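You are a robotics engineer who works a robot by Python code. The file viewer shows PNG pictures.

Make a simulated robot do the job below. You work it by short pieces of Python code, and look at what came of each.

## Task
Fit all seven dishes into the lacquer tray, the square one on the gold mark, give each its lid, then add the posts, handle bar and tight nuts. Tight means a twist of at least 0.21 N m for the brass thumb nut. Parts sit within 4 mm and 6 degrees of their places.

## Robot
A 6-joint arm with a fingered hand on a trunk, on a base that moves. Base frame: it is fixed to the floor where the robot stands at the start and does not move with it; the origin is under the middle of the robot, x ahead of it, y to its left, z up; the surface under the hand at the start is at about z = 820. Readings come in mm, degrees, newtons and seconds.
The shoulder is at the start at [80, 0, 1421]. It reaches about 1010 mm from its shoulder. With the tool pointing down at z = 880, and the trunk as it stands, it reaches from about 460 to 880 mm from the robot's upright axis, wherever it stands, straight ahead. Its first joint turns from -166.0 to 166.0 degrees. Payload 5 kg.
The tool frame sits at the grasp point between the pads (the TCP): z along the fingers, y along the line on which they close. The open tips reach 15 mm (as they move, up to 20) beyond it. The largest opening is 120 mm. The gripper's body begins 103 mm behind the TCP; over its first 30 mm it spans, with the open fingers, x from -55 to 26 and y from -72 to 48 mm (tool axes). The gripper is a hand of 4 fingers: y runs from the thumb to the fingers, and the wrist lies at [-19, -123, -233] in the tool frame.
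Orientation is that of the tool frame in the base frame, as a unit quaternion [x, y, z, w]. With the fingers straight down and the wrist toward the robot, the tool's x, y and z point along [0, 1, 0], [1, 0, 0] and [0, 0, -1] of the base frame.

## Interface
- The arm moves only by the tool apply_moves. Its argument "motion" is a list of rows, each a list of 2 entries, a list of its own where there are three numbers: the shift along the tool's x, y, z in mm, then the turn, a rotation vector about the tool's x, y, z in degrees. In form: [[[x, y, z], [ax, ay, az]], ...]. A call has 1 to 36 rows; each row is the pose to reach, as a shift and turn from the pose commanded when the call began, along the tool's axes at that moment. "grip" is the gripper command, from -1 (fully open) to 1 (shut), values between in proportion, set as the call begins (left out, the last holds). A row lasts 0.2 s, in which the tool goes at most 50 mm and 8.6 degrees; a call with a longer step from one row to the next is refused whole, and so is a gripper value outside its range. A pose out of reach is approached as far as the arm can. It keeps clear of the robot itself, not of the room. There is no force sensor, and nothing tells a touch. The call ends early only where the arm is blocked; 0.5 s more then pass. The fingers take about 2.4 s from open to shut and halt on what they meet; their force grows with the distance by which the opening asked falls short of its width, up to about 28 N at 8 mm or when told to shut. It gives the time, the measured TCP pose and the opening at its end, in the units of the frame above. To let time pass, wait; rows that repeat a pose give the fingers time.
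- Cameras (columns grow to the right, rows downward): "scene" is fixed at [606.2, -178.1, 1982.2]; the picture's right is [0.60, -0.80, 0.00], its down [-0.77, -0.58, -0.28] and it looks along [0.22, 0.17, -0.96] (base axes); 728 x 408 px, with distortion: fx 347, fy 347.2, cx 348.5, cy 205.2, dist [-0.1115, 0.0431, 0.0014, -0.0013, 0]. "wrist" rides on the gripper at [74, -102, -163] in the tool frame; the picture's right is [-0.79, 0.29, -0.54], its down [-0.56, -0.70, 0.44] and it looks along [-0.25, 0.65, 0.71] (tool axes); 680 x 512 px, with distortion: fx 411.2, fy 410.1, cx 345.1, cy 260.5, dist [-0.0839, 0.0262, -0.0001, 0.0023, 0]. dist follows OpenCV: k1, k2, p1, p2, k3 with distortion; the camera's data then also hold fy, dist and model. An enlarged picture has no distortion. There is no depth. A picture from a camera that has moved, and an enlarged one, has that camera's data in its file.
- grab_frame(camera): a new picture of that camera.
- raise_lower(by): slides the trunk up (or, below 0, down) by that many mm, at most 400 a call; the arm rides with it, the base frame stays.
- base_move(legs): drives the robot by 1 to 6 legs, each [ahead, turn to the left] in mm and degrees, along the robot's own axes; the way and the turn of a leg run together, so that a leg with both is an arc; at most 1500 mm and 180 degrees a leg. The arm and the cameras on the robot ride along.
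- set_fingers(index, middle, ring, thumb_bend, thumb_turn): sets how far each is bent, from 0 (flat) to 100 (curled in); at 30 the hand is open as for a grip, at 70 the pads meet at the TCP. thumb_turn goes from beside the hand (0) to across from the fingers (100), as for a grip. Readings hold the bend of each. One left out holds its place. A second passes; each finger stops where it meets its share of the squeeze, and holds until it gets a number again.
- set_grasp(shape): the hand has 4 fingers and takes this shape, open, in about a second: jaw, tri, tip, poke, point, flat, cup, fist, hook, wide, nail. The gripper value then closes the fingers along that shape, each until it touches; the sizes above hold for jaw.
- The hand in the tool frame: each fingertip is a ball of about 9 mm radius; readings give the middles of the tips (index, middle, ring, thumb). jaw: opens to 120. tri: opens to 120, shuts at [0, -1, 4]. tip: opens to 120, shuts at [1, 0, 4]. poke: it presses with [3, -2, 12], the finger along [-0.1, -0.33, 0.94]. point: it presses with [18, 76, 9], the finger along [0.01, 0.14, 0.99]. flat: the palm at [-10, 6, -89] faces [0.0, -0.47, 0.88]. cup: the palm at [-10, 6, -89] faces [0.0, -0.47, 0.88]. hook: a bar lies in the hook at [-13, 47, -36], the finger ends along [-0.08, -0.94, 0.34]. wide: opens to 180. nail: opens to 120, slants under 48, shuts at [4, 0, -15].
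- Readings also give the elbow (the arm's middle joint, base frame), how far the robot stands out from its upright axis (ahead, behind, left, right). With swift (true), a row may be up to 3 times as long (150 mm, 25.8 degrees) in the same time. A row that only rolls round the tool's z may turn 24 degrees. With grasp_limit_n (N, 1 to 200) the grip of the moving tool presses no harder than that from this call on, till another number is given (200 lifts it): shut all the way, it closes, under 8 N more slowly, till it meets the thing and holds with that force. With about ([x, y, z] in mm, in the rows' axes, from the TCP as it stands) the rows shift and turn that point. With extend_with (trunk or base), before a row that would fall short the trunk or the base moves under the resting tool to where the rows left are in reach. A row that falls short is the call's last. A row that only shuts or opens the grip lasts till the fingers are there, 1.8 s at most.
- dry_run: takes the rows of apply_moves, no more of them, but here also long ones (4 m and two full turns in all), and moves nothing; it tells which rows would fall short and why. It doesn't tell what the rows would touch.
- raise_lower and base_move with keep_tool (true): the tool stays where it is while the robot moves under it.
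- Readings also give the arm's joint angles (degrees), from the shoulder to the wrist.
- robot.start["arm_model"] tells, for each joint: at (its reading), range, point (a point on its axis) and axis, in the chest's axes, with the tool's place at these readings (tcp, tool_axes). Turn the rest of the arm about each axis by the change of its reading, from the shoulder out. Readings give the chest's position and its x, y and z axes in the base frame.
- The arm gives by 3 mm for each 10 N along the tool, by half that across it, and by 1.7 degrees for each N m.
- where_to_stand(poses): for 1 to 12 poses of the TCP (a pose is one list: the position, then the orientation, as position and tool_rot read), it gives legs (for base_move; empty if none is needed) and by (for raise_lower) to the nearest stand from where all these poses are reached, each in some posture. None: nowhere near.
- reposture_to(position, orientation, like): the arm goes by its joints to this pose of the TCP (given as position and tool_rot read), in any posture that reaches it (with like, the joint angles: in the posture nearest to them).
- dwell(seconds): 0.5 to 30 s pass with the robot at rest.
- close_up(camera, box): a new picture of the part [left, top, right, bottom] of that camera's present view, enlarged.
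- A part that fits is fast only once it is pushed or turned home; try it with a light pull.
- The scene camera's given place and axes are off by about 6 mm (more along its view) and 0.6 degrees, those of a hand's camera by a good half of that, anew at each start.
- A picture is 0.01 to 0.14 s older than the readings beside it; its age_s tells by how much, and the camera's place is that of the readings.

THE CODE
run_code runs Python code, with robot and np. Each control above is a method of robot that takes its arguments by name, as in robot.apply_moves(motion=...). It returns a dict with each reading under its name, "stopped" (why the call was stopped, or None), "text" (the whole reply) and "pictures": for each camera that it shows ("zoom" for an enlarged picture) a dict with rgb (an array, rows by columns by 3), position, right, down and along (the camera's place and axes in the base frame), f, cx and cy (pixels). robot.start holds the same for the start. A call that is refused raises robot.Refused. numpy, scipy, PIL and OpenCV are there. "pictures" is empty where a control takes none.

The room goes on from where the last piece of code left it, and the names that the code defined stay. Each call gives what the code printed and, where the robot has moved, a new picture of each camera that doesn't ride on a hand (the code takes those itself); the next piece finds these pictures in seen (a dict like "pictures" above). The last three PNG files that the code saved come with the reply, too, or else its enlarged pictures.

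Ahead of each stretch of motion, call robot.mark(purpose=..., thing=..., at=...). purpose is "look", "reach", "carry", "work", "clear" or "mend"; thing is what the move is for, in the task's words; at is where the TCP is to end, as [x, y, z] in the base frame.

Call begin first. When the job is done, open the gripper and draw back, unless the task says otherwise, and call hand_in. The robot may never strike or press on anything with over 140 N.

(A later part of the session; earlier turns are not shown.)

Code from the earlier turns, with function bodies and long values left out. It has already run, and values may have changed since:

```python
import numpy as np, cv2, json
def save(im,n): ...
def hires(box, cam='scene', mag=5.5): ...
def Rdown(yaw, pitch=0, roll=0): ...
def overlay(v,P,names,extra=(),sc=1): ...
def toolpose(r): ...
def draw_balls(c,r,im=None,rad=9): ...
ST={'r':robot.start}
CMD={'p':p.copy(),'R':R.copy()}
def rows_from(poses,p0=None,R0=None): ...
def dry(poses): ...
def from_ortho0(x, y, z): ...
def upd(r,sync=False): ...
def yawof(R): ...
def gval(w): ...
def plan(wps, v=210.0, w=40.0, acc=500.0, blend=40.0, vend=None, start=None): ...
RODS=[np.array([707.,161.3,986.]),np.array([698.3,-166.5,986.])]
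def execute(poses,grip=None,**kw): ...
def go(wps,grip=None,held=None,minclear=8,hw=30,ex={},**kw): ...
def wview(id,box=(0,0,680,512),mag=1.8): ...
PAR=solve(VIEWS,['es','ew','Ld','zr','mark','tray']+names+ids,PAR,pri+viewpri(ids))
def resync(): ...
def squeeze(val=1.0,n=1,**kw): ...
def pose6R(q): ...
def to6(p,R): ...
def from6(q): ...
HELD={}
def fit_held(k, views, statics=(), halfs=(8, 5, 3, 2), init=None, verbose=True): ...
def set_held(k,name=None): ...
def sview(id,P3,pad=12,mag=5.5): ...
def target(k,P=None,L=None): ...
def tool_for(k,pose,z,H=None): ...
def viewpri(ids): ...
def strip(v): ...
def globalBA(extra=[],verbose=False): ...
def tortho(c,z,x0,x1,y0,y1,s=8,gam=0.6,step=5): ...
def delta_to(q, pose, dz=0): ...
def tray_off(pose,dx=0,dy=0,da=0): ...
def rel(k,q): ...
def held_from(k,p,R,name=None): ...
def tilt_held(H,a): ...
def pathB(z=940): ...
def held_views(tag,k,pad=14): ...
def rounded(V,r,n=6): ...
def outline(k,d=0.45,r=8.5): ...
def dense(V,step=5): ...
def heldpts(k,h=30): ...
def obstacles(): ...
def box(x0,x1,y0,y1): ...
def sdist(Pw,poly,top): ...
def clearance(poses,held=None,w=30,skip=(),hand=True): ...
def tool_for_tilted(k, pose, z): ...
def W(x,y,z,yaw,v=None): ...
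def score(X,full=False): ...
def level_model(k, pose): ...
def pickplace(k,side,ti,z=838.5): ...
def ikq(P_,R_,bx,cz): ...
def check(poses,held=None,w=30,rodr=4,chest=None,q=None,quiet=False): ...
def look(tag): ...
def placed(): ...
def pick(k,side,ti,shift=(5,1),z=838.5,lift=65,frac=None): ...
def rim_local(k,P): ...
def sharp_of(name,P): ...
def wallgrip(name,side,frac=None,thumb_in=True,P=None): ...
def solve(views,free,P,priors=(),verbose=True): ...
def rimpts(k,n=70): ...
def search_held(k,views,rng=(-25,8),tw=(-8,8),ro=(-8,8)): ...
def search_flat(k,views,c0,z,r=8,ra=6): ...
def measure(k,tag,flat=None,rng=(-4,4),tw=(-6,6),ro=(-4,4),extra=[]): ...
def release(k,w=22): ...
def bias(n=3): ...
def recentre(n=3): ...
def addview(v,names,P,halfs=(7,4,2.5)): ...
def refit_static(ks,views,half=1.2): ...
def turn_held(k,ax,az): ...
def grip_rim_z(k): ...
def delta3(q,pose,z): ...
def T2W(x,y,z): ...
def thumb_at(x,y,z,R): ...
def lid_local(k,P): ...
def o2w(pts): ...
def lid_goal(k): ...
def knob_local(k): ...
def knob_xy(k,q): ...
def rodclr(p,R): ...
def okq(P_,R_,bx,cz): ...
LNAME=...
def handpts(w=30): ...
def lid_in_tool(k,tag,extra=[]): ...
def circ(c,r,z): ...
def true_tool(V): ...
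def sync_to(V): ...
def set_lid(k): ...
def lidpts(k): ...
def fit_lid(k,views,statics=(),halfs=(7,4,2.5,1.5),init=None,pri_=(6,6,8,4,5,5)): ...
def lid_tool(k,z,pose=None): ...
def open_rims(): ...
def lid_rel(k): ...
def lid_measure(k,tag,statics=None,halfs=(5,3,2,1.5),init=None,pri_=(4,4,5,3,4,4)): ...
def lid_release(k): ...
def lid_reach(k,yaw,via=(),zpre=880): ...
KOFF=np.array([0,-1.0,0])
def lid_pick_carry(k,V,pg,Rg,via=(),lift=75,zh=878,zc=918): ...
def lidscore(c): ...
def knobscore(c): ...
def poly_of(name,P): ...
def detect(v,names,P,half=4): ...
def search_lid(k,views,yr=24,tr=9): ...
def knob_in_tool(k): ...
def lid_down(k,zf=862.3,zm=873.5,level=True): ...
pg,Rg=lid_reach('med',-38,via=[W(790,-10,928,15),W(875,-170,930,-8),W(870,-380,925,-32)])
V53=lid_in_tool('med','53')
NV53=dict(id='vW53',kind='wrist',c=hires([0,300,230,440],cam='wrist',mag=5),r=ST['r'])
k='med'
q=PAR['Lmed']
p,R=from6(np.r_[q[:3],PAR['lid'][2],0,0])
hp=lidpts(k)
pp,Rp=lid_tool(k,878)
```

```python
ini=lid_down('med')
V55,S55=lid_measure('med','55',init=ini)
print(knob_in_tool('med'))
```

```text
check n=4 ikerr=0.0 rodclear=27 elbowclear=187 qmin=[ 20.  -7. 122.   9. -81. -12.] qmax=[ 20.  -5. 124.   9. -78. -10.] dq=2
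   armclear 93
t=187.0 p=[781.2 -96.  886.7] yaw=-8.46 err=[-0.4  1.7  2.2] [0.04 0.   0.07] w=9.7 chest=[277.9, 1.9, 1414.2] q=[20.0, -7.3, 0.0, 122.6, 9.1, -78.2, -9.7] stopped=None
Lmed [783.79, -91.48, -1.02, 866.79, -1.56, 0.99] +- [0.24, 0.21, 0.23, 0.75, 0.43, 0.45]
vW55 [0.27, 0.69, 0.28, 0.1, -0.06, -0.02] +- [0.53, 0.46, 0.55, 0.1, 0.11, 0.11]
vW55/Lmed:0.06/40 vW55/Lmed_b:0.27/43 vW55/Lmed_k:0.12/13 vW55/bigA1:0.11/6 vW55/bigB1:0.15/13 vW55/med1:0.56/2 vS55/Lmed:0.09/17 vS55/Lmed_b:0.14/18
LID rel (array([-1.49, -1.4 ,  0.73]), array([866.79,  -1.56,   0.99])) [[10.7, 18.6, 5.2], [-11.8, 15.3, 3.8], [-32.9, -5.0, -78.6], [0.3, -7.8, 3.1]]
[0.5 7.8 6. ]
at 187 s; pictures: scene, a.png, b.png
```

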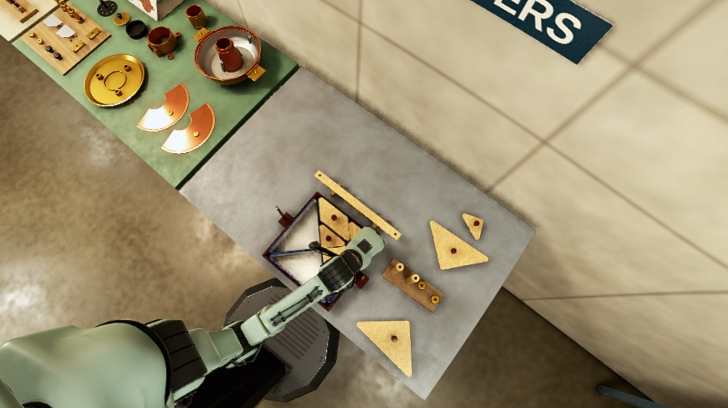

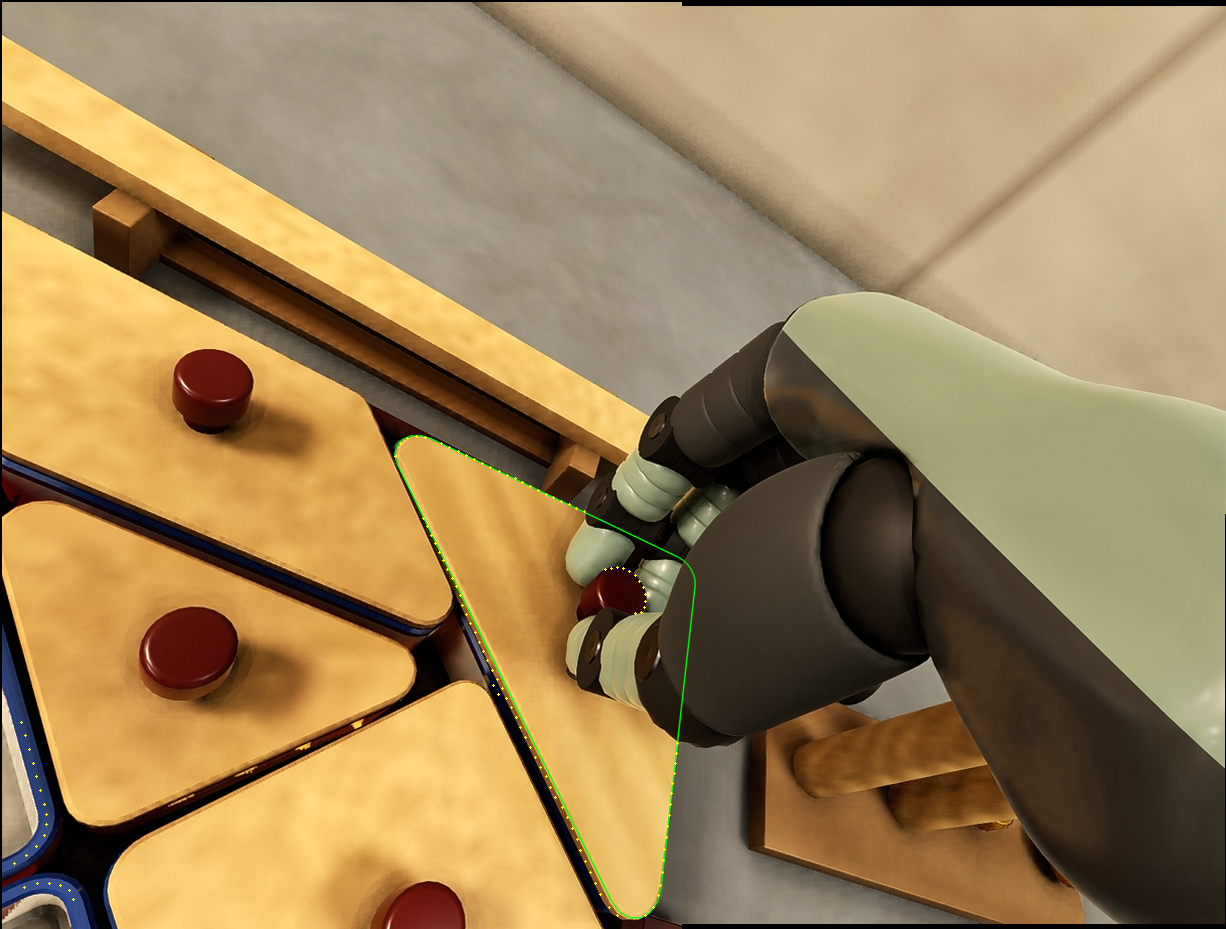

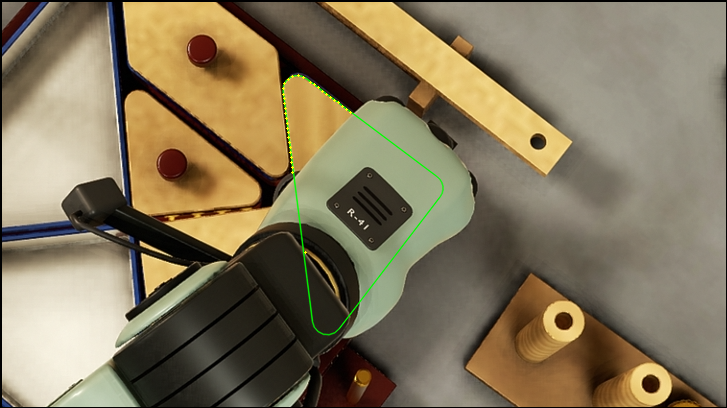

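```python
robot.mark(purpose='work',thing=LNAME['med'],at=[float(v) for v in CMD['p']+[1.5,1.4,-4]])
ini=lid_down('med',zf=862.5)
V56,S56=lid_measure('med','56',init=ini)
print(knob_in_tool('med'))
```

```text
check n=1 ikerr=0.0 rodclear=21 elbowclear=197 qmin=[ 21.  -8. 121.  11. -76. -10.] qmax=[ 21.  -8. 121.  11. -76. -10.] dq=0
   armclear 87
t=187.6 p=[781.7 -95.2 884.6] yaw=-9.48 err=[-1.   1.6  4.6] [-0.19  0.02 -0.19] w=9.4 chest=[277.3, 0.5, 1415.2] q=[20.6, -8.0, 0.0, 122.1, 10.2, -76.5, -8.9] stopped=None
Lmed [784.62, -90.44, -0.67, 862.46, 1.87, 0.56] +- [0.25, 0.22, 0.25, 0.83, 0.44, 0.46]
vW56 [0.05, -0.4, 0.4, -0.01, -0.05, -0.05] +- [0.55, 0.47, 0.59, 0.1, 0.11, 0.11]
vW56/Lmed:0.10/41 vW56/Lmed_b:0.44/34 vW56/Lmed_k:0.19/13 vW56/bigA1:0.09/6 vW56/bigB1:0.11/14 vS56/Lmed:0.13/19 vS56/Lmed_b:0.34/16
LID rel (array([-0.66, -0.36,  1.07]), array([8.6246e+02, 1.8700e+00, 5.6000e-01])) [[12.4, 17.3, 5.0], [-11.8, 15.3, 3.8], [-32.9, -5.0, -78.6], [-1.2, -7.7, 3.0]]
[-0.2  8.   8.6]
at 188 s; pictures: scene, a.png, b.png
```

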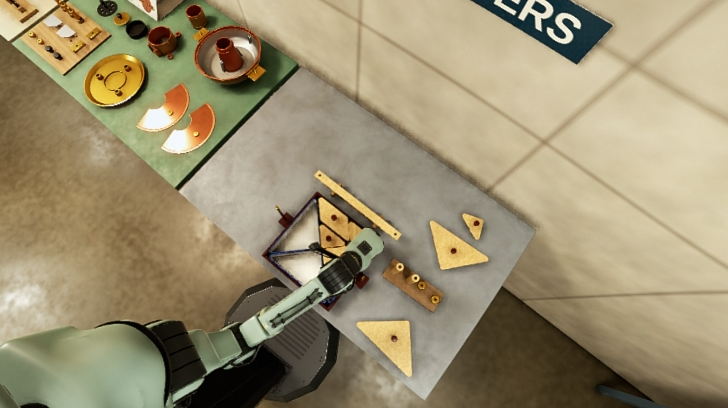

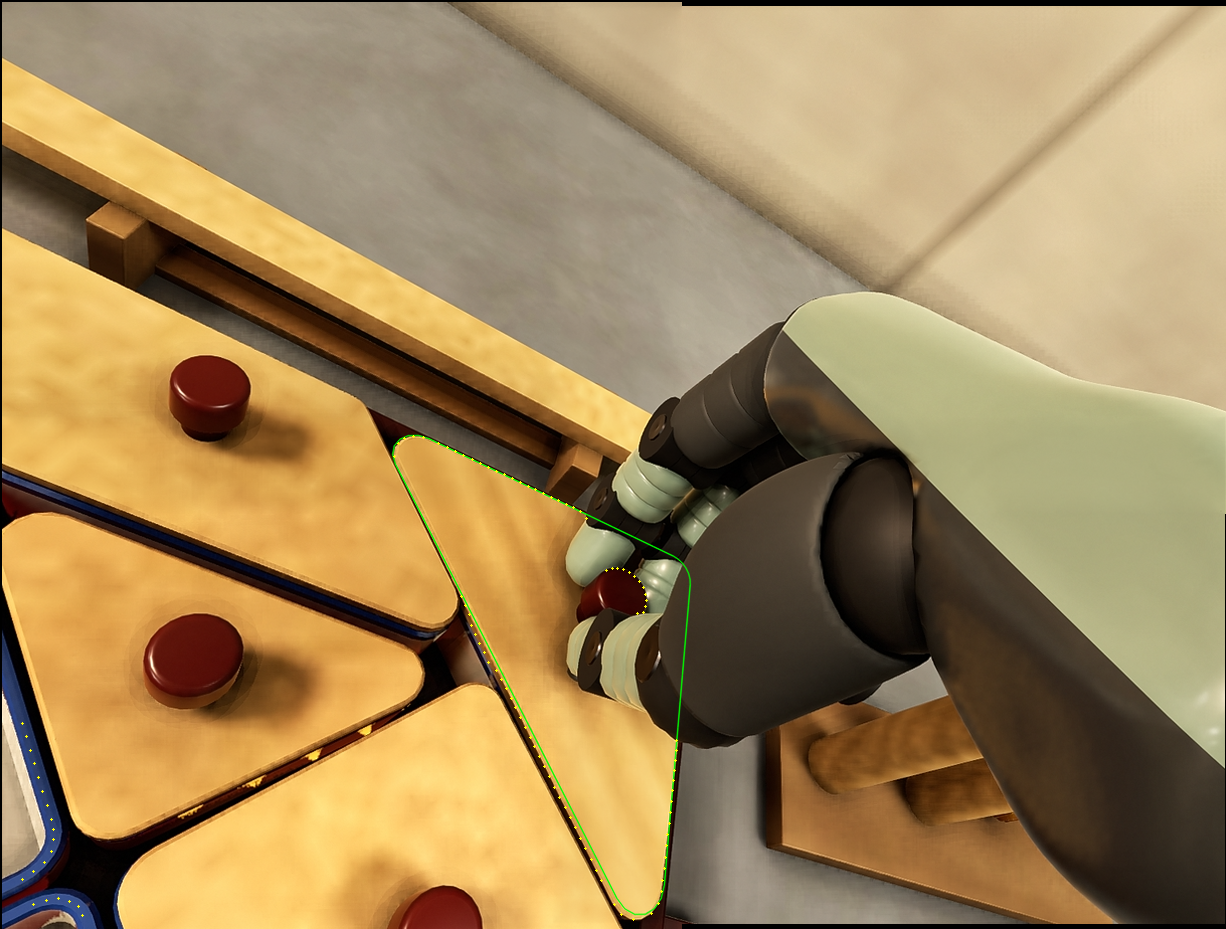

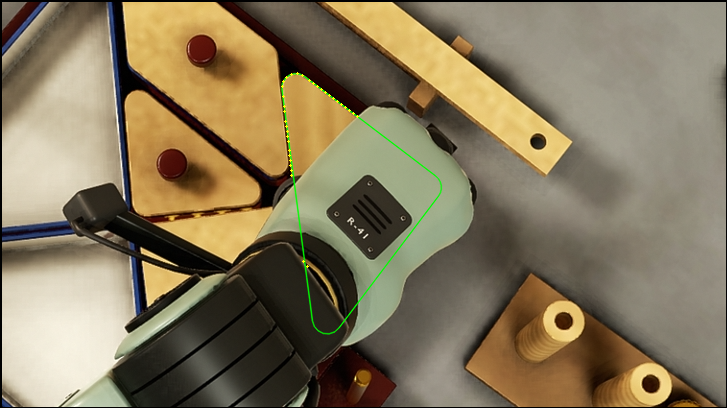

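```python
for z0,tx in ((864.3,-1),(866,-1.5),(863.5,0)):
    fit_lid('med',[V56,S56],open_rims(),halfs=(2,1.2,1.0),init=[784.6,-90.6,-1,z0,tx,0.5],pri_=(4,4,5,3,4,4)); print(lid_rel('med'))
save(overlay(V56,PAR,['Lmed']),'a.png')
z=hires([230,300,400,512],cam='wrist',mag=4.5); save(z['rgb'],'b.png')
```

```text
Lmed [784.62, -90.44, -0.64, 862.52, 1.89, 0.57] +- [0.25, 0.22, 0.25, 0.83, 0.44, 0.46]
vW56 [0.08, -0.42, 0.37, -0.01, -0.05, -0.05] +- [0.55, 0.47, 0.59, 0.1, 0.11, 0.11]
vW56/Lmed:0.09/41 vW56/Lmed_b:0.34/32 vW56/Lmed_k:0.19/13 vW56/bigA1:0.10/6 vW56/bigB1:0.11/14 vS56/Lmed:0.12/19 vS56/Lmed_b:0.39/14
(array([-0.65, -0.36,  1.1 ]), array([8.6252e+02, 1.8900e+00, 5.7000e-01]))
Lmed [784.63, -90.48, -0.6, 862.62, 1.89, 0.51] +- [0.25, 0.22, 0.25, 0.83, 0.44, 0.46]
vW56 [0.13, -0.46, 0.29, -0.02, -0.05, -0.05] +- [0.55, 0.47, 0.59, 0.1, 0.11, 0.11]
vW56/Lmed:0.09/41 vW56/Lmed_b:0.34/33 vW56/Lmed_k:0.20/13 vW56/bigA1:0.10/6 vW56/bigB1:0.11/14 vS56/Lmed:0.13/19 vS56/Lmed_b:0.25/13
(array([-0.64, -0.4 ,  1.14]), array([8.6262e+02, 1.8900e+00, 5.1000e-01]))
Lmed [784.7, -90.47, -0.53, 862.4, 1.99, 0.51] +- [0.25, 0.22, 0.25, 0.83, 0.44, 0.46]
vW56 [0.07, -0.41, 0.4, -0.02, -0.04, -0.05] +- [0.55, 0.47, 0.59, 0.1, 0.11, 0.11]
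vW56/Lmed:0.08/41 vW56/Lmed_b:0.31/32 vW56/Lmed_k:0.18/13 vW56/bigA1:0.10/6 vW56/bigB1:0.11/14 vS56/Lmed:0.14/19 vS56/Lmed_b:0.31/12
(array([-0.57, -0.39,  1.21]), array([8.624e+02, 1.990e+00, 5.100e-01]))
at 188 s; pictures: a.png, b.png
```

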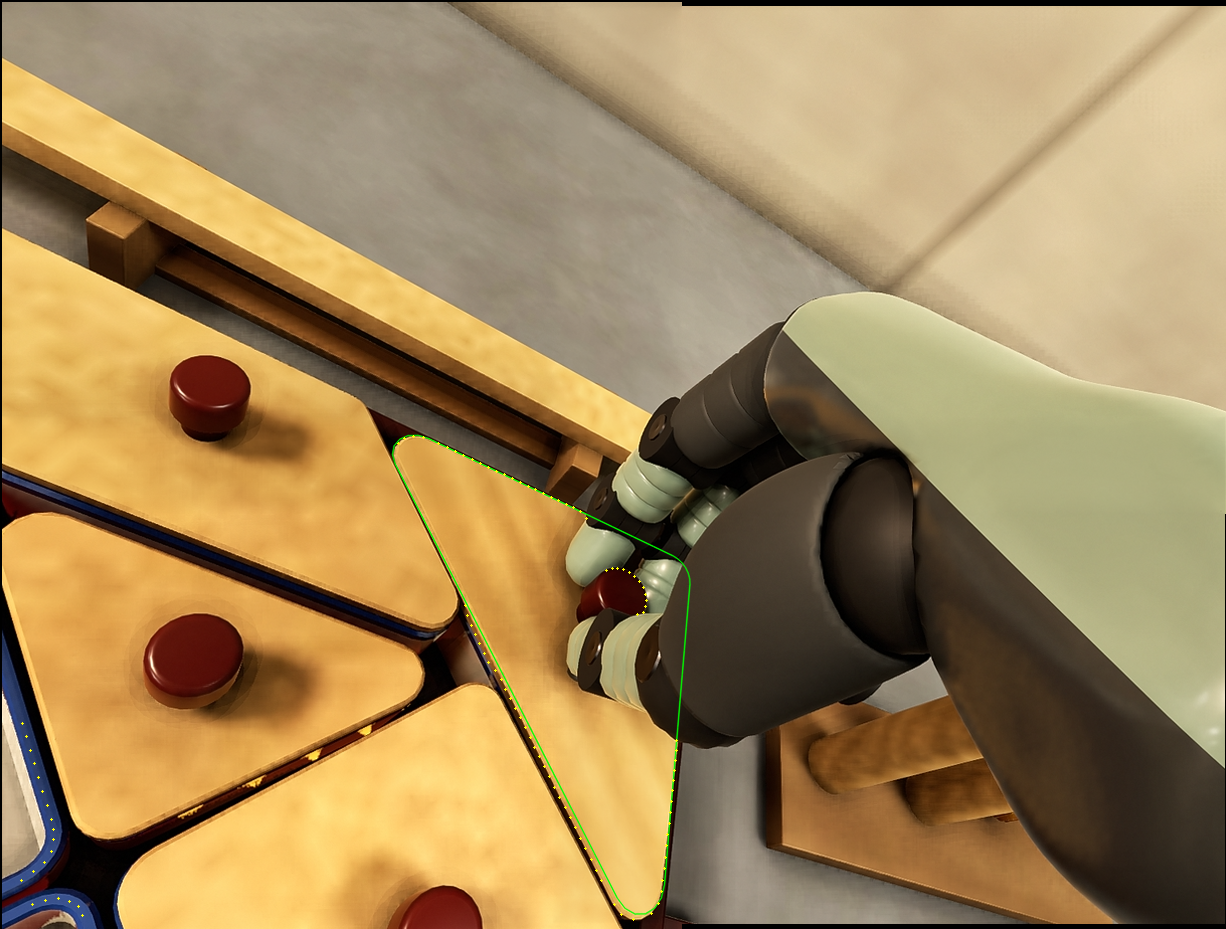

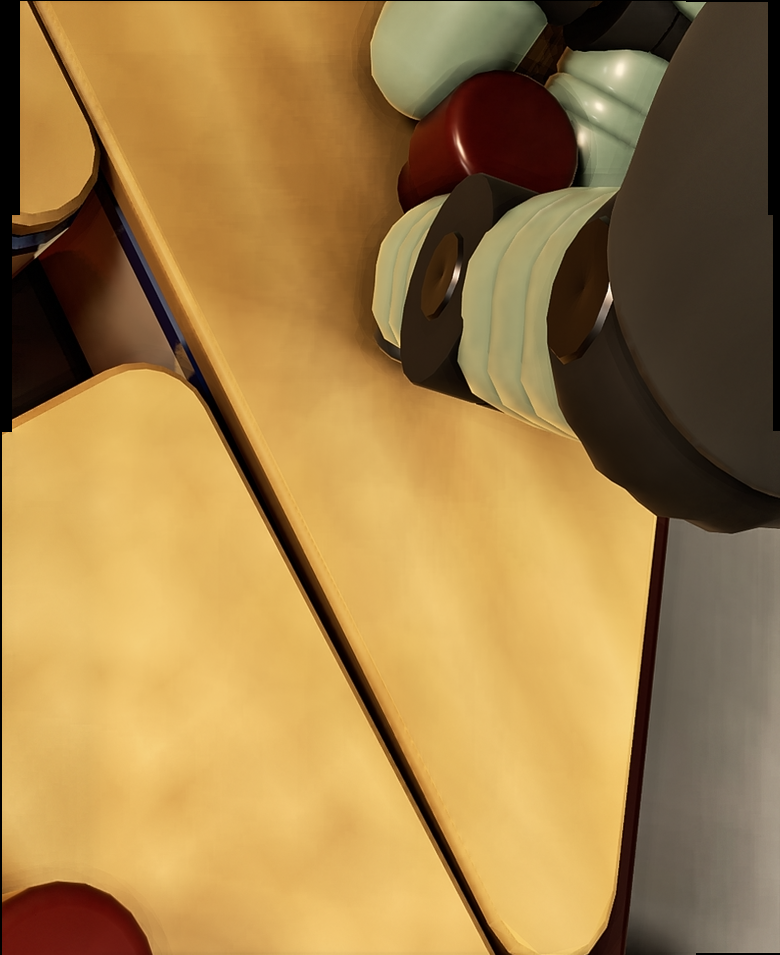

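```python
def try_lid(k,yaw,bx,cz,zs=(844.5,880,930),zp=(882,900,940)):
    ka=knob_xy(k,PAR['L'+k]); Rg=Rdown(yaw); pg=np.r_[ka,844.5]-Rg@KOFF
    q=PAR['L'+k]; p,R=from6(np.r_[q[:3],PAR['lid'][2],0,0]); HELD['L'+k]=(Rg.T@(p-pg),Rg.T@R)
    pp,Rp=lid_tool(k,864)
    a=[ikq(np.r_[pg[:2],z],Rg,bx,cz) for z in zs]; b=[ikq(np.r_[pp[:2],z],Rp,bx,cz) for z in zp]
    hp=lidpts(k)
    print(k,yaw,'->',round(yawof(Rp)),pp.round(),'pick',[okq(np.r_[pg[:2],z],Rg,bx,cz) for z in zs],a[0][0].round(),'place',[okq(np.r_[pp[:2],z],Rp,bx,cz) for z in zp],b[0][0].round(),b[-1][0].round())
    print('    pickclear',{n:v[0] for n,v in clearance([(pg,Rg)],w=32).items() if v[0]<25},'rod',round(min(np.min(np.hypot(np.hypot(*((pp+handpts(32)[:,:3]@Rp.T)[:,:2]-rd[:2]).T),np.maximum((pp+handpts(32)[:,:3]@Rp.T)[:,2]-rd[2],0))-handpts(32)[:,3]-4) for rd in RODS)))
for yaw in (-25,-35,-45,-55): try_lid('bigB',yaw,278.4,1415)
for yaw in (-40,-50,-60,-70): try_lid('smA',yaw,278.4,1340)
```

```text
bigB -25 -> 62 [701.  79. 883.] pick [np.True_, np.True_, np.True_] [ 33.  29.  68.   6. -60. -10.] place [np.True_, np.True_, np.True_] [  7.  -8. 123.  35. -98. -59.] [   7.   -5.  130.   36. -107.  -53.]
    pickclear {} rod 18
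bigB -35 -> 52 [701.  79. 883.] pick [np.True_, np.True_, np.True_] [ 31.  28.  69.  -3. -60.   4.] place [np.True_, np.True_, np.True_] [  6. -11. 126.  31. -92. -50.] [   6.   -7.  133.   31. -102.  -45.]
    pickclear {} rod 22
bigB -45 -> 42 [702.  79. 883.] pick [np.True_, np.True_, np.True_] [ 29.  28.  69. -11. -62.  18.] place [np.True_, np.True_, np.True_] [  4. -14. 128.  26. -87. -41.] [  4. -10. 136.  26. -97. -36.]
    pickclear {} rod 25
bigB -55 -> 32 [702.  79. 883.] pick [np.True_, np.True_, np.True_] [ 27.  29.  68. -18. -64.  31.] place [np.False_, np.False_, np.True_] [  1. -16. 130.  19. -82. -30.] [  1. -13. 138.  19. -93. -26.]
    pickclear {} rod 30
smA -40 -> 76 [ 631. -101.  883.] pick [np.True_, np.True_, np.True_] [ 26.  52.  37. -11. -53.  18.] place [np.False_, np.False_, np.False_] [  43.    4.  127.   52. -115.  -81.] [  45.   11.  132.   67. -115.  -64.]
    pickclear {} rod 33
smA -50 -> 66 [ 631. -101.  883.] pick [np.True_, np.True_, np.True_] [ 24.  54.  34. -19. -55.  32.] place [np.False_, np.False_, np.False_] [  44.    1.  130.   50. -115.  -76.] [  46.    8.  135.   62. -115.  -61.]
    pickclear {} rod 35
smA -60 -> 56 [ 631. -101.  883.] pick [np.True_, np.True_, np.True_] [ 22.  57.  26. -26. -56.  47.] place [np.False_, np.False_, np.False_] [  45.   -2.  132.   47. -115.  -70.] [  46.    5.  138.   57. -115.  -57.]
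    pickclear {} rod 34
smA -70 -> 46 [ 631. -101.  883.] pick [np.False_, np.True_, np.True_] [ 21.  61.  20. -32. -58.  60.] place [np.False_, np.False_, np.False_] [  45.   -6.  135.   45. -115.  -65.] [  46.    1.  141.   52. -115.  -53.]
    pickclear {} rod 33
at 188 s; pictures: none, as the robot has not moved
```

```python
lid_release('med')
pg,Rg=lid_reach('bigB',-35,via=[W(900,-120,935,-18)])
V57=lid_in_tool('bigB','57',extra=['LsmA'])
save(overlay(V57,PAR,['LbigB','LsmA']),'a.png')
S57=sview('vS57',poly_of('tray',PAR),pad=6); save(S57['c']['rgb'],'b.png')
```

```text
t=189.9 p=[781.4 -95.8 881.2] yaw=-9.48 err=[-1.3  1.1 -0.3] [-0.19  0.02 -0.19] w=26.5 chest=[277.6, 0.1, 1414.5] q=[20.6, -8.1, 0.0, 122.0, 10.2, -76.1, -9.0] stopped=None
[[10.4, 19.4, 2.6], [-11.4, 19.0, 2.3], [-33.0, -8.4, -72.1], [0.7, -12.0, -0.3]]
bias [-1.3  1.1 -0.3]
{'knobmed': (22.1, 0)}
check n=12 ikerr=0.0 rodclear=31 elbowclear=146 qmin=[ 14.  -7.  74.  -3. -84.  -9.] qmax=[ 31.  28. 125.  10. -66.   4.] dq=7
   armclear 55
t=192.8 p=[ 955.6 -347.8  879.5] yaw=-34.97 err=[-0.1  0.9 -0.5] [0.05 0.15 0.03] w=34.6 chest=[277.9, 0.0, 1414.6] q=[31.2, 28.1, 0.0, 74.8, -2.4, -66.1, 4.0] stopped=None
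vW57 [-0.76 -1.32  1.05  0.13 -0.07  0.06] 223
at 193 s; pictures: scene, a.png, b.png
```

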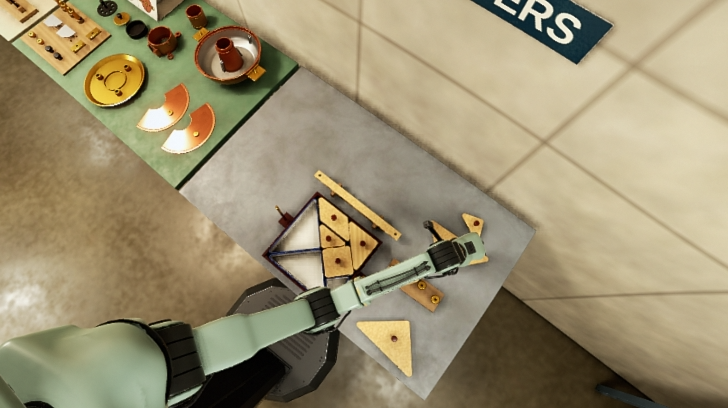

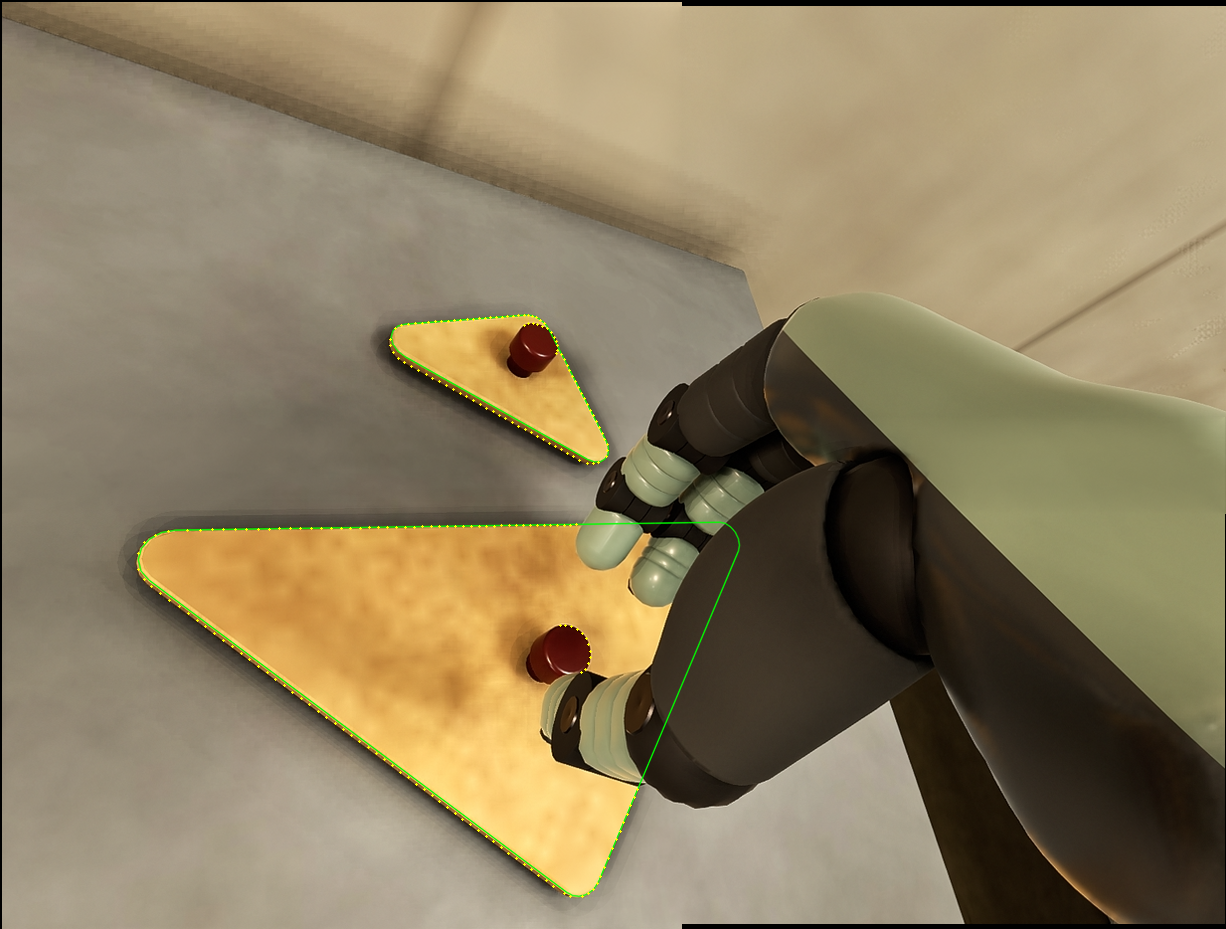

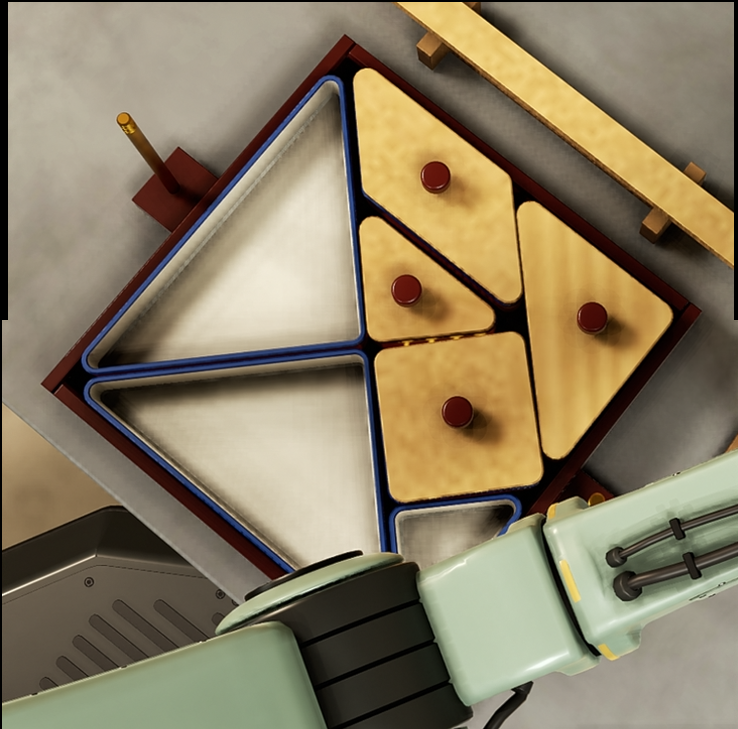

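```python
def fit_seated(k,views,halfs=(3,2,1.5),statics=()):
    n='L'+k; d=PAR[k+'1']; PAR[n]=np.r_[PAR[n][:3],863.8,0,0]; q0=PAR[n].copy(); ids=[v['id'] for v in views if v['kind']=='wrist']
    for i in ids: PAR.setdefault(i,np.zeros(6))
    for h in halfs:
        for v in views:
            o=detect(v,list(statics),PAR,half=min(h,2.5)) if v['kind']=='wrist' else []
            v['obs']=detect(v,[n],PAR,half=h)+o
        PAR.update(solve(views,[n]+ids,PAR,viewpri(ids)+[lambda Q:(Q[n]-q0)/np.array((4,4,5,3,3,3))],verbose=h==halfs[-1]))
    print(k,lid_rel(k))
for k in ('med','par','sq','smB'): fit_seated(k,[S57])
def trypath(k,pg,Rg,vias,lift=70,zc=925,zh=878):
    q=PAR['L'+k]; p,R=from6(np.r_[q[:3],PAR['lid'][2],0,0]); HELD['L'+k]=(Rg.T@(p-pg),Rg.T@R)
    hp=lidpts(k); pp,Rp=lid_tool(k,zh)
    for via in vias:
        wps=[(pg+[0,0,lift],Rg,120)]+list(via)+[(np.r_[pp[:2],zc],Rp),(pp,Rp,80)]
        c0=dict(CMD); CMD['p']=pg.copy(); CMD['R']=Rg.copy()
        ps=plan(wps,blend=14,v=200,acc=450); print({k_:v for k_,v in clearance(ps[2:],hp,w=10).items() if v[1]<len(ps)-4}); check(ps,hp,10)
        CMD.update(c0)
trypath('bigB',pg,Rg,[[W(930,-100,940,-10),W(800,10,940,30)],[W(920,-60,940,0),W(760,20,935,45)],[W(900,-80,940,5),W(720,20,935,50)]],zc=932)
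```

```text
Lmed [783.83, -89.88, -1.92, 858.94, 0.25, -0.21] +- [0.24, 0.12, 0.1, 1.35, 0.51, 0.49]
vS57/Lmed:0.06/43 vS57/Lmed_b:0.06/83 vS57/Lmed_k:0.08/12
med (array([-1.45,  0.2 , -0.18]), array([ 8.5894e+02,  2.5000e-01, -2.1000e-01]))
Lpar [801.76, 30.46, -1.89, 857.17, 0.08, -0.63] +- [0.26, 0.3, 0.1, 1.46, 0.47, 0.55]
vS57/Lpar:0.10/83 vS57/Lpar_b:0.09/44 vS57/Lpar_k:0.15/12
par (array([ 2.67,  1.97, -1.46]), array([ 8.5717e+02,  8.0000e-02, -6.3000e-01]))
Lsq [697.95, -65.36, 0.03, 856.15, 0.89, 0.36] +- [0.11, 0.14, 0.14, 1.18, 0.68, 0.53]
vS57/Lsq:0.16/86 vS57/Lsq_b:0.08/33 vS57/Lsq_k:0.13/12
sq (array([0.5 , 0.75, 1.19]), array([8.5615e+02, 8.9000e-01, 3.6000e-01]))
LsmB [742.16, 2.59, -2.18, 855.04, -1.5, 0.34] +- [0.25, 0.33, 0.19, 2.05, 0.99, 0.79]
vS57/LsmB:0.14/57 vS57/LsmB_b:0.18/28 vS57/LsmB_k:0.67/8
smB (array([-1.97,  2.53, -0.08]), array([ 8.5504e+02, -1.5000e+00,  3.4000e-01]))
{'knobpar': (21.1, 14), 'knobmed': (28.4, 10)}
check n=21 ikerr=0.0 rodclear=23 elbowclear=146 qmin=[   6.  -10.   71.   -3. -100.  -49.] qmax=[ 31.  29. 131.  31. -62.   4.] dq=6
   armclear 45
{'bar': (40.0, 3), 'knobpar': (19.8, 14), 'knobmed': (26.8, 11), 'knobsmB': (20.0, 15)}
check n=21 ikerr=0.0 rodclear=23 elbowclear=146 qmin=[   6.  -10.   71.   -3. -101.  -49.] qmax=[ 31.  29. 131.  32. -62.   4.] dq=7
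   armclear 45
{'bar': (40.0, 3), 'knobpar': (20.5, 13), 'knobmed': (23.4, 10), 'knobsq': (28.2, 13)}
check n=20 ikerr=0.0 rodclear=23 elbowclear=146 qmin=[   6.  -10.   71.   -3. -104.  -50.] qmax=[ 31.  29. 131.  34. -62.   4.] dq=7
   armclear 46
at 193 s; pictures: none, as the robot has not moved
```

```python
def fit_seated(k,views,halfs=(3,2,1.5),statics=(),zs=0.3,verbose=False):
    n='L'+k; d=PAR[k+'1']; PAR[n]=np.r_[PAR[n][:3],863.8,0,0]; q0=PAR[n].copy(); ids=[v['id'] for v in views if v['kind']=='wrist']
    for i in ids: PAR.setdefault(i,np.zeros(6))
    for h in halfs:
        for v in views:
            o=detect(v,list(statics),PAR,half=min(h,2.5)) if v['kind']=='wrist' else []
            v['obs']=detect(v,[n],PAR,half=h)+o
        PAR.update(solve(views,[n]+ids,PAR,viewpri(ids)+[lambda Q:(Q[n]-q0)/np.array((4,4,5,zs,3,3))],verbose=verbose and h==halfs[-1]))
    print(k,*lid_rel(k))
for k in ('med','par','sq','smB'): fit_seated(k,[S57])
lid_pick_carry('bigB',V57,pg,Rg,via=[W(925,-90,942,-5),W(780,12,940,38)],lift=70,zh=880,zc=932)
V58,S58=lid_measure('bigB','58')
print(knob_in_tool('bigB'))
```

```text
med [-2.27 -0.12 -0.29] [ 8.6365e+02 -1.1000e-01  2.7000e-01]
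par [ 1.7   0.96 -1.72] [ 8.6368e+02 -8.2000e-01  2.3100e+00]
sq [0.04 0.06 0.95] [ 8.6359e+02 -1.5700e+00  7.5000e-01]
smB [-2.85  1.24 -0.08] [ 8.637e+02 -4.090e+00  6.700e-01]
cmd->true [ 1.1  0.8 -1.1] [-0.    0.29 -0.04]
check n=3 ikerr=0.0 rodclear=145 elbowclear=189 qmin=[ 31.  28.  69.  -3. -64.   4.] qmax=[ 31.  28.  73.  -3. -60.   4.] dq=2
   armclear 40
t=193.7 p=[ 953.1 -348.8  846. ] yaw=-34.97 err=[-2.6 -0.1  1.5] [0.05 0.15 0.03] w=34.1 chest=[277.2, 0.1, 1414.7] q=[31.3, 27.8, 0.0, 69.7, -2.5, -60.7, 4.1] stopped=None
t=195.2 p=[ 953.5 -348.6  846.4] yaw=-34.97 err=[-2.2  0.1  1.9] [0.2  0.11 0.03] w=8.4 chest=[277.2, 0.2, 1414.6] q=[31.3, 27.8, 0.0, 69.8, -2.5, -60.7, 4.1] stopped=None
[[11.5, 14.9, 5.4], [-10.8, 14.8, 4.7], [-32.7, -8.9, -66.5], [0.3, -13.8, 3.8]] [66.0, 66.0, 95.0, 68.0, 100.0]
{'knobpar': (20.6, 14), 'knobmed': (26.0, 11), 'knobsmB': (18.3, 15), 'lidsq': (16.3, 18), 'lidpar': (10.0, 18), 'lidsmB': (8.6, 18), 'bigA1': (11.2, 18), 'bigB1': (9.7, 18), 'smB1': (12.1, 18), 'sq1': (18.8, 18), 'par1': (12.4, 18), 'wall': (20.5, 18)}
check n=21 ikerr=0.0 rodclear=26 elbowclear=146 qmin=[   6.  -10.   71.   -3. -101.  -49.] qmax=[ 31.  29. 131.  31. -62.   4.] dq=7
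   armclear 46
t=200.0 p=[700.   76.7 900.1] yaw=51.83 err=[-1.2  0.1 -0.7] [ 0.06  0.41 -0.05] w=8.4 chest=[277.7, 0.0, 1414.6] q=[6.6, -10.2, 0.0, 128.4, 31.1, -96.2, -48.7] stopped=None
LbigB [702.04, 90.78, -1.52, 879.44, -1.52, 0.39] +- [0.13, 0.12, 0.11, 0.38, 0.26, 0.31]
vW58 [-0.86, 0.38, -0.19, 0.03, 0.1, 0.04] +- [0.45, 0.4, 0.33, 0.1, 0.1, 0.08]
vW58/LbigB:0.06/60 vW58/LbigB_b:0.04/54 vW58/LbigB_k:0.08/13 vW58/bigA1:0.22/84 vW58/bigB1:0.08/59 vS58/LbigB:0.17/57 vS58/LbigB_b:0.10/58
LID rel (array([0.93, 2.26, 0.13]), array([ 8.7944e+02, -1.5200e+00,  3.9000e-01])) [[11.1, 13.5, 4.2], [-11.8, 13.4, 4.2], [-33.1, -4.7, -77.8], [-0.7, -12.3, 2.8]]
[0.9 4.3 6.4]
at 200 s; pictures: scene, a.png, b.png
```

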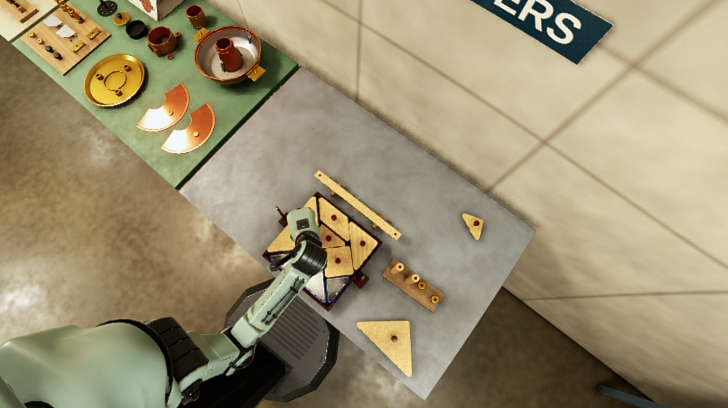

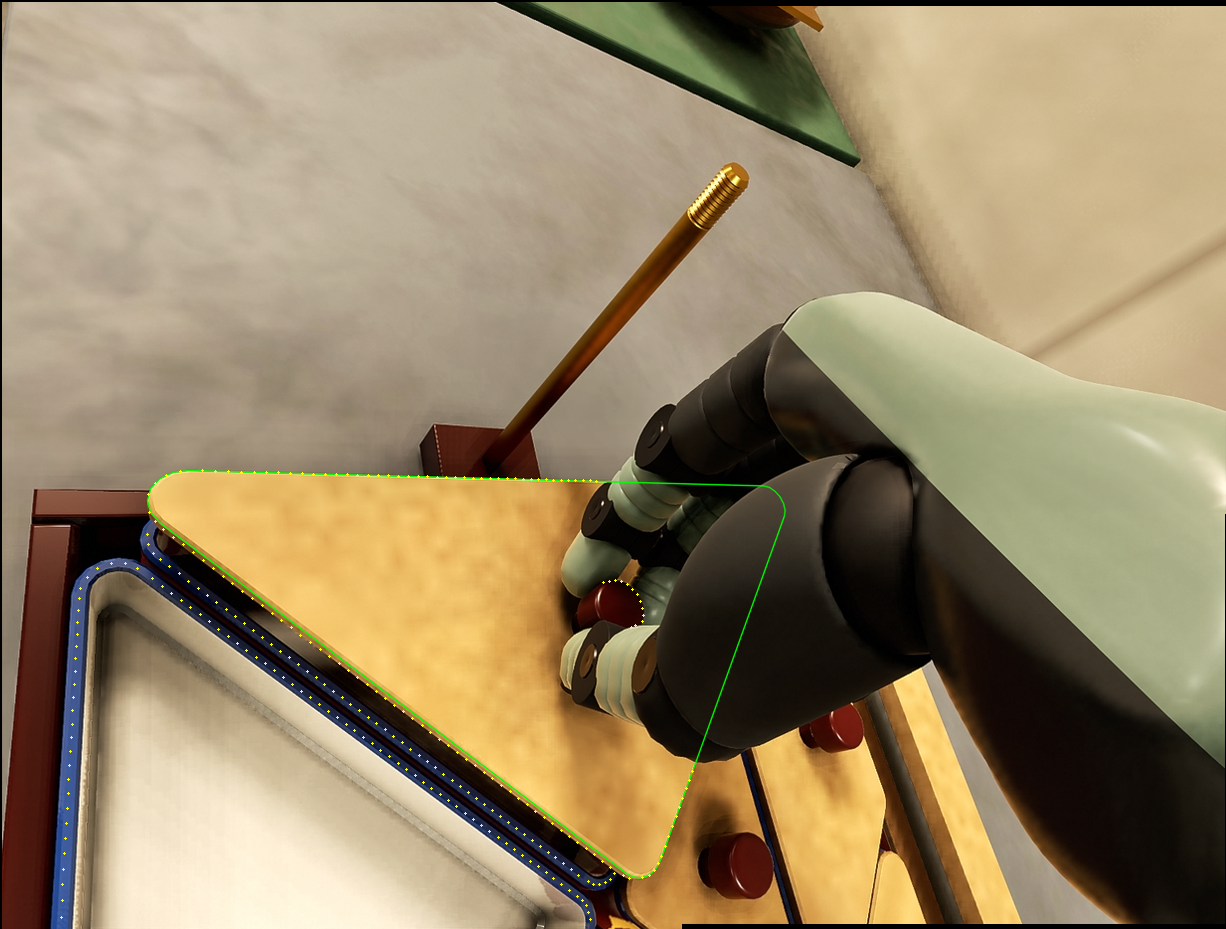

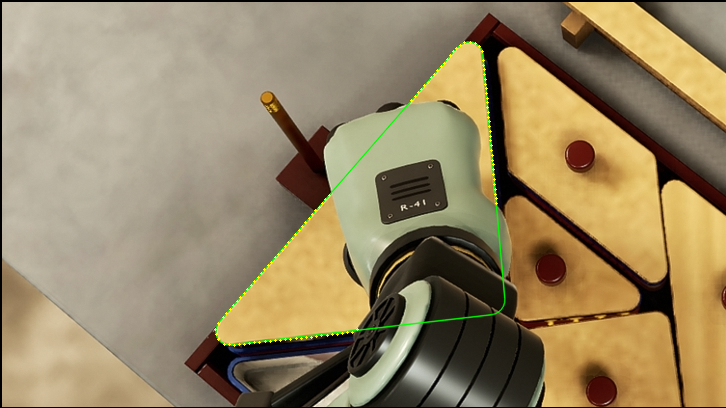

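```python
RV58=dict(id='vW58',kind='wrist',c=hires([350,70,450,160],cam='wrist',mag=6),r=ST['r']); save(RV58['c']['rgb'],'c.png')
ini=lid_down('bigB')
V59,S59=lid_measure('bigB','59',init=ini,halfs=(3,2,1.5))
print(knob_in_tool('bigB')); save(RV58['c']['rgb'],'c.png')
```

```text
check n=4 ikerr=0.0 rodclear=29 elbowclear=213 qmin=[  8. -11. 126.  32. -95. -52.] qmax=[  8. -10. 128.  33. -93. -50.] dq=1
   armclear 133
t=201.0 p=[698.1  73.2 883.8] yaw=51.71 err=[-2.  -0.6  0.6] [ 0.06  0.27 -0.03] w=8.3 chest=[277.6, -0.1, 1414.6] q=[8.4, -11.6, 0.0, 126.1, 33.0, -93.3, -51.6] stopped=None
LbigB [701.16, 88.9, -1.48, 863.17, -0.73, 0.75] +- [0.13, 0.13, 0.11, 0.41, 0.28, 0.32]
vW59 [0.16, -0.32, -0.09, 0.0, -0.01, 0.03] +- [0.44, 0.39, 0.35, 0.1, 0.11, 0.08]
vW59/LbigB:0.12/62 vW59/LbigB_b:0.31/54 vW59/LbigB_k:0.21/13 vW59/bigA1:0.14/86 vS59/LbigB:0.15/60 vS59/LbigB_b:0.12/62
LID rel (array([0.05, 0.38, 0.17]), array([ 8.6317e+02, -7.3000e-01,  7.5000e-01])) [[11.1, 13.5, 4.2], [-11.8, 13.4, 4.2], [-33.1, -4.7, -77.8], [-0.7, -12.3, 2.8]]
[0.9 5.9 6.6]
at 201 s; pictures: scene, a.png, b.png, c.png
```

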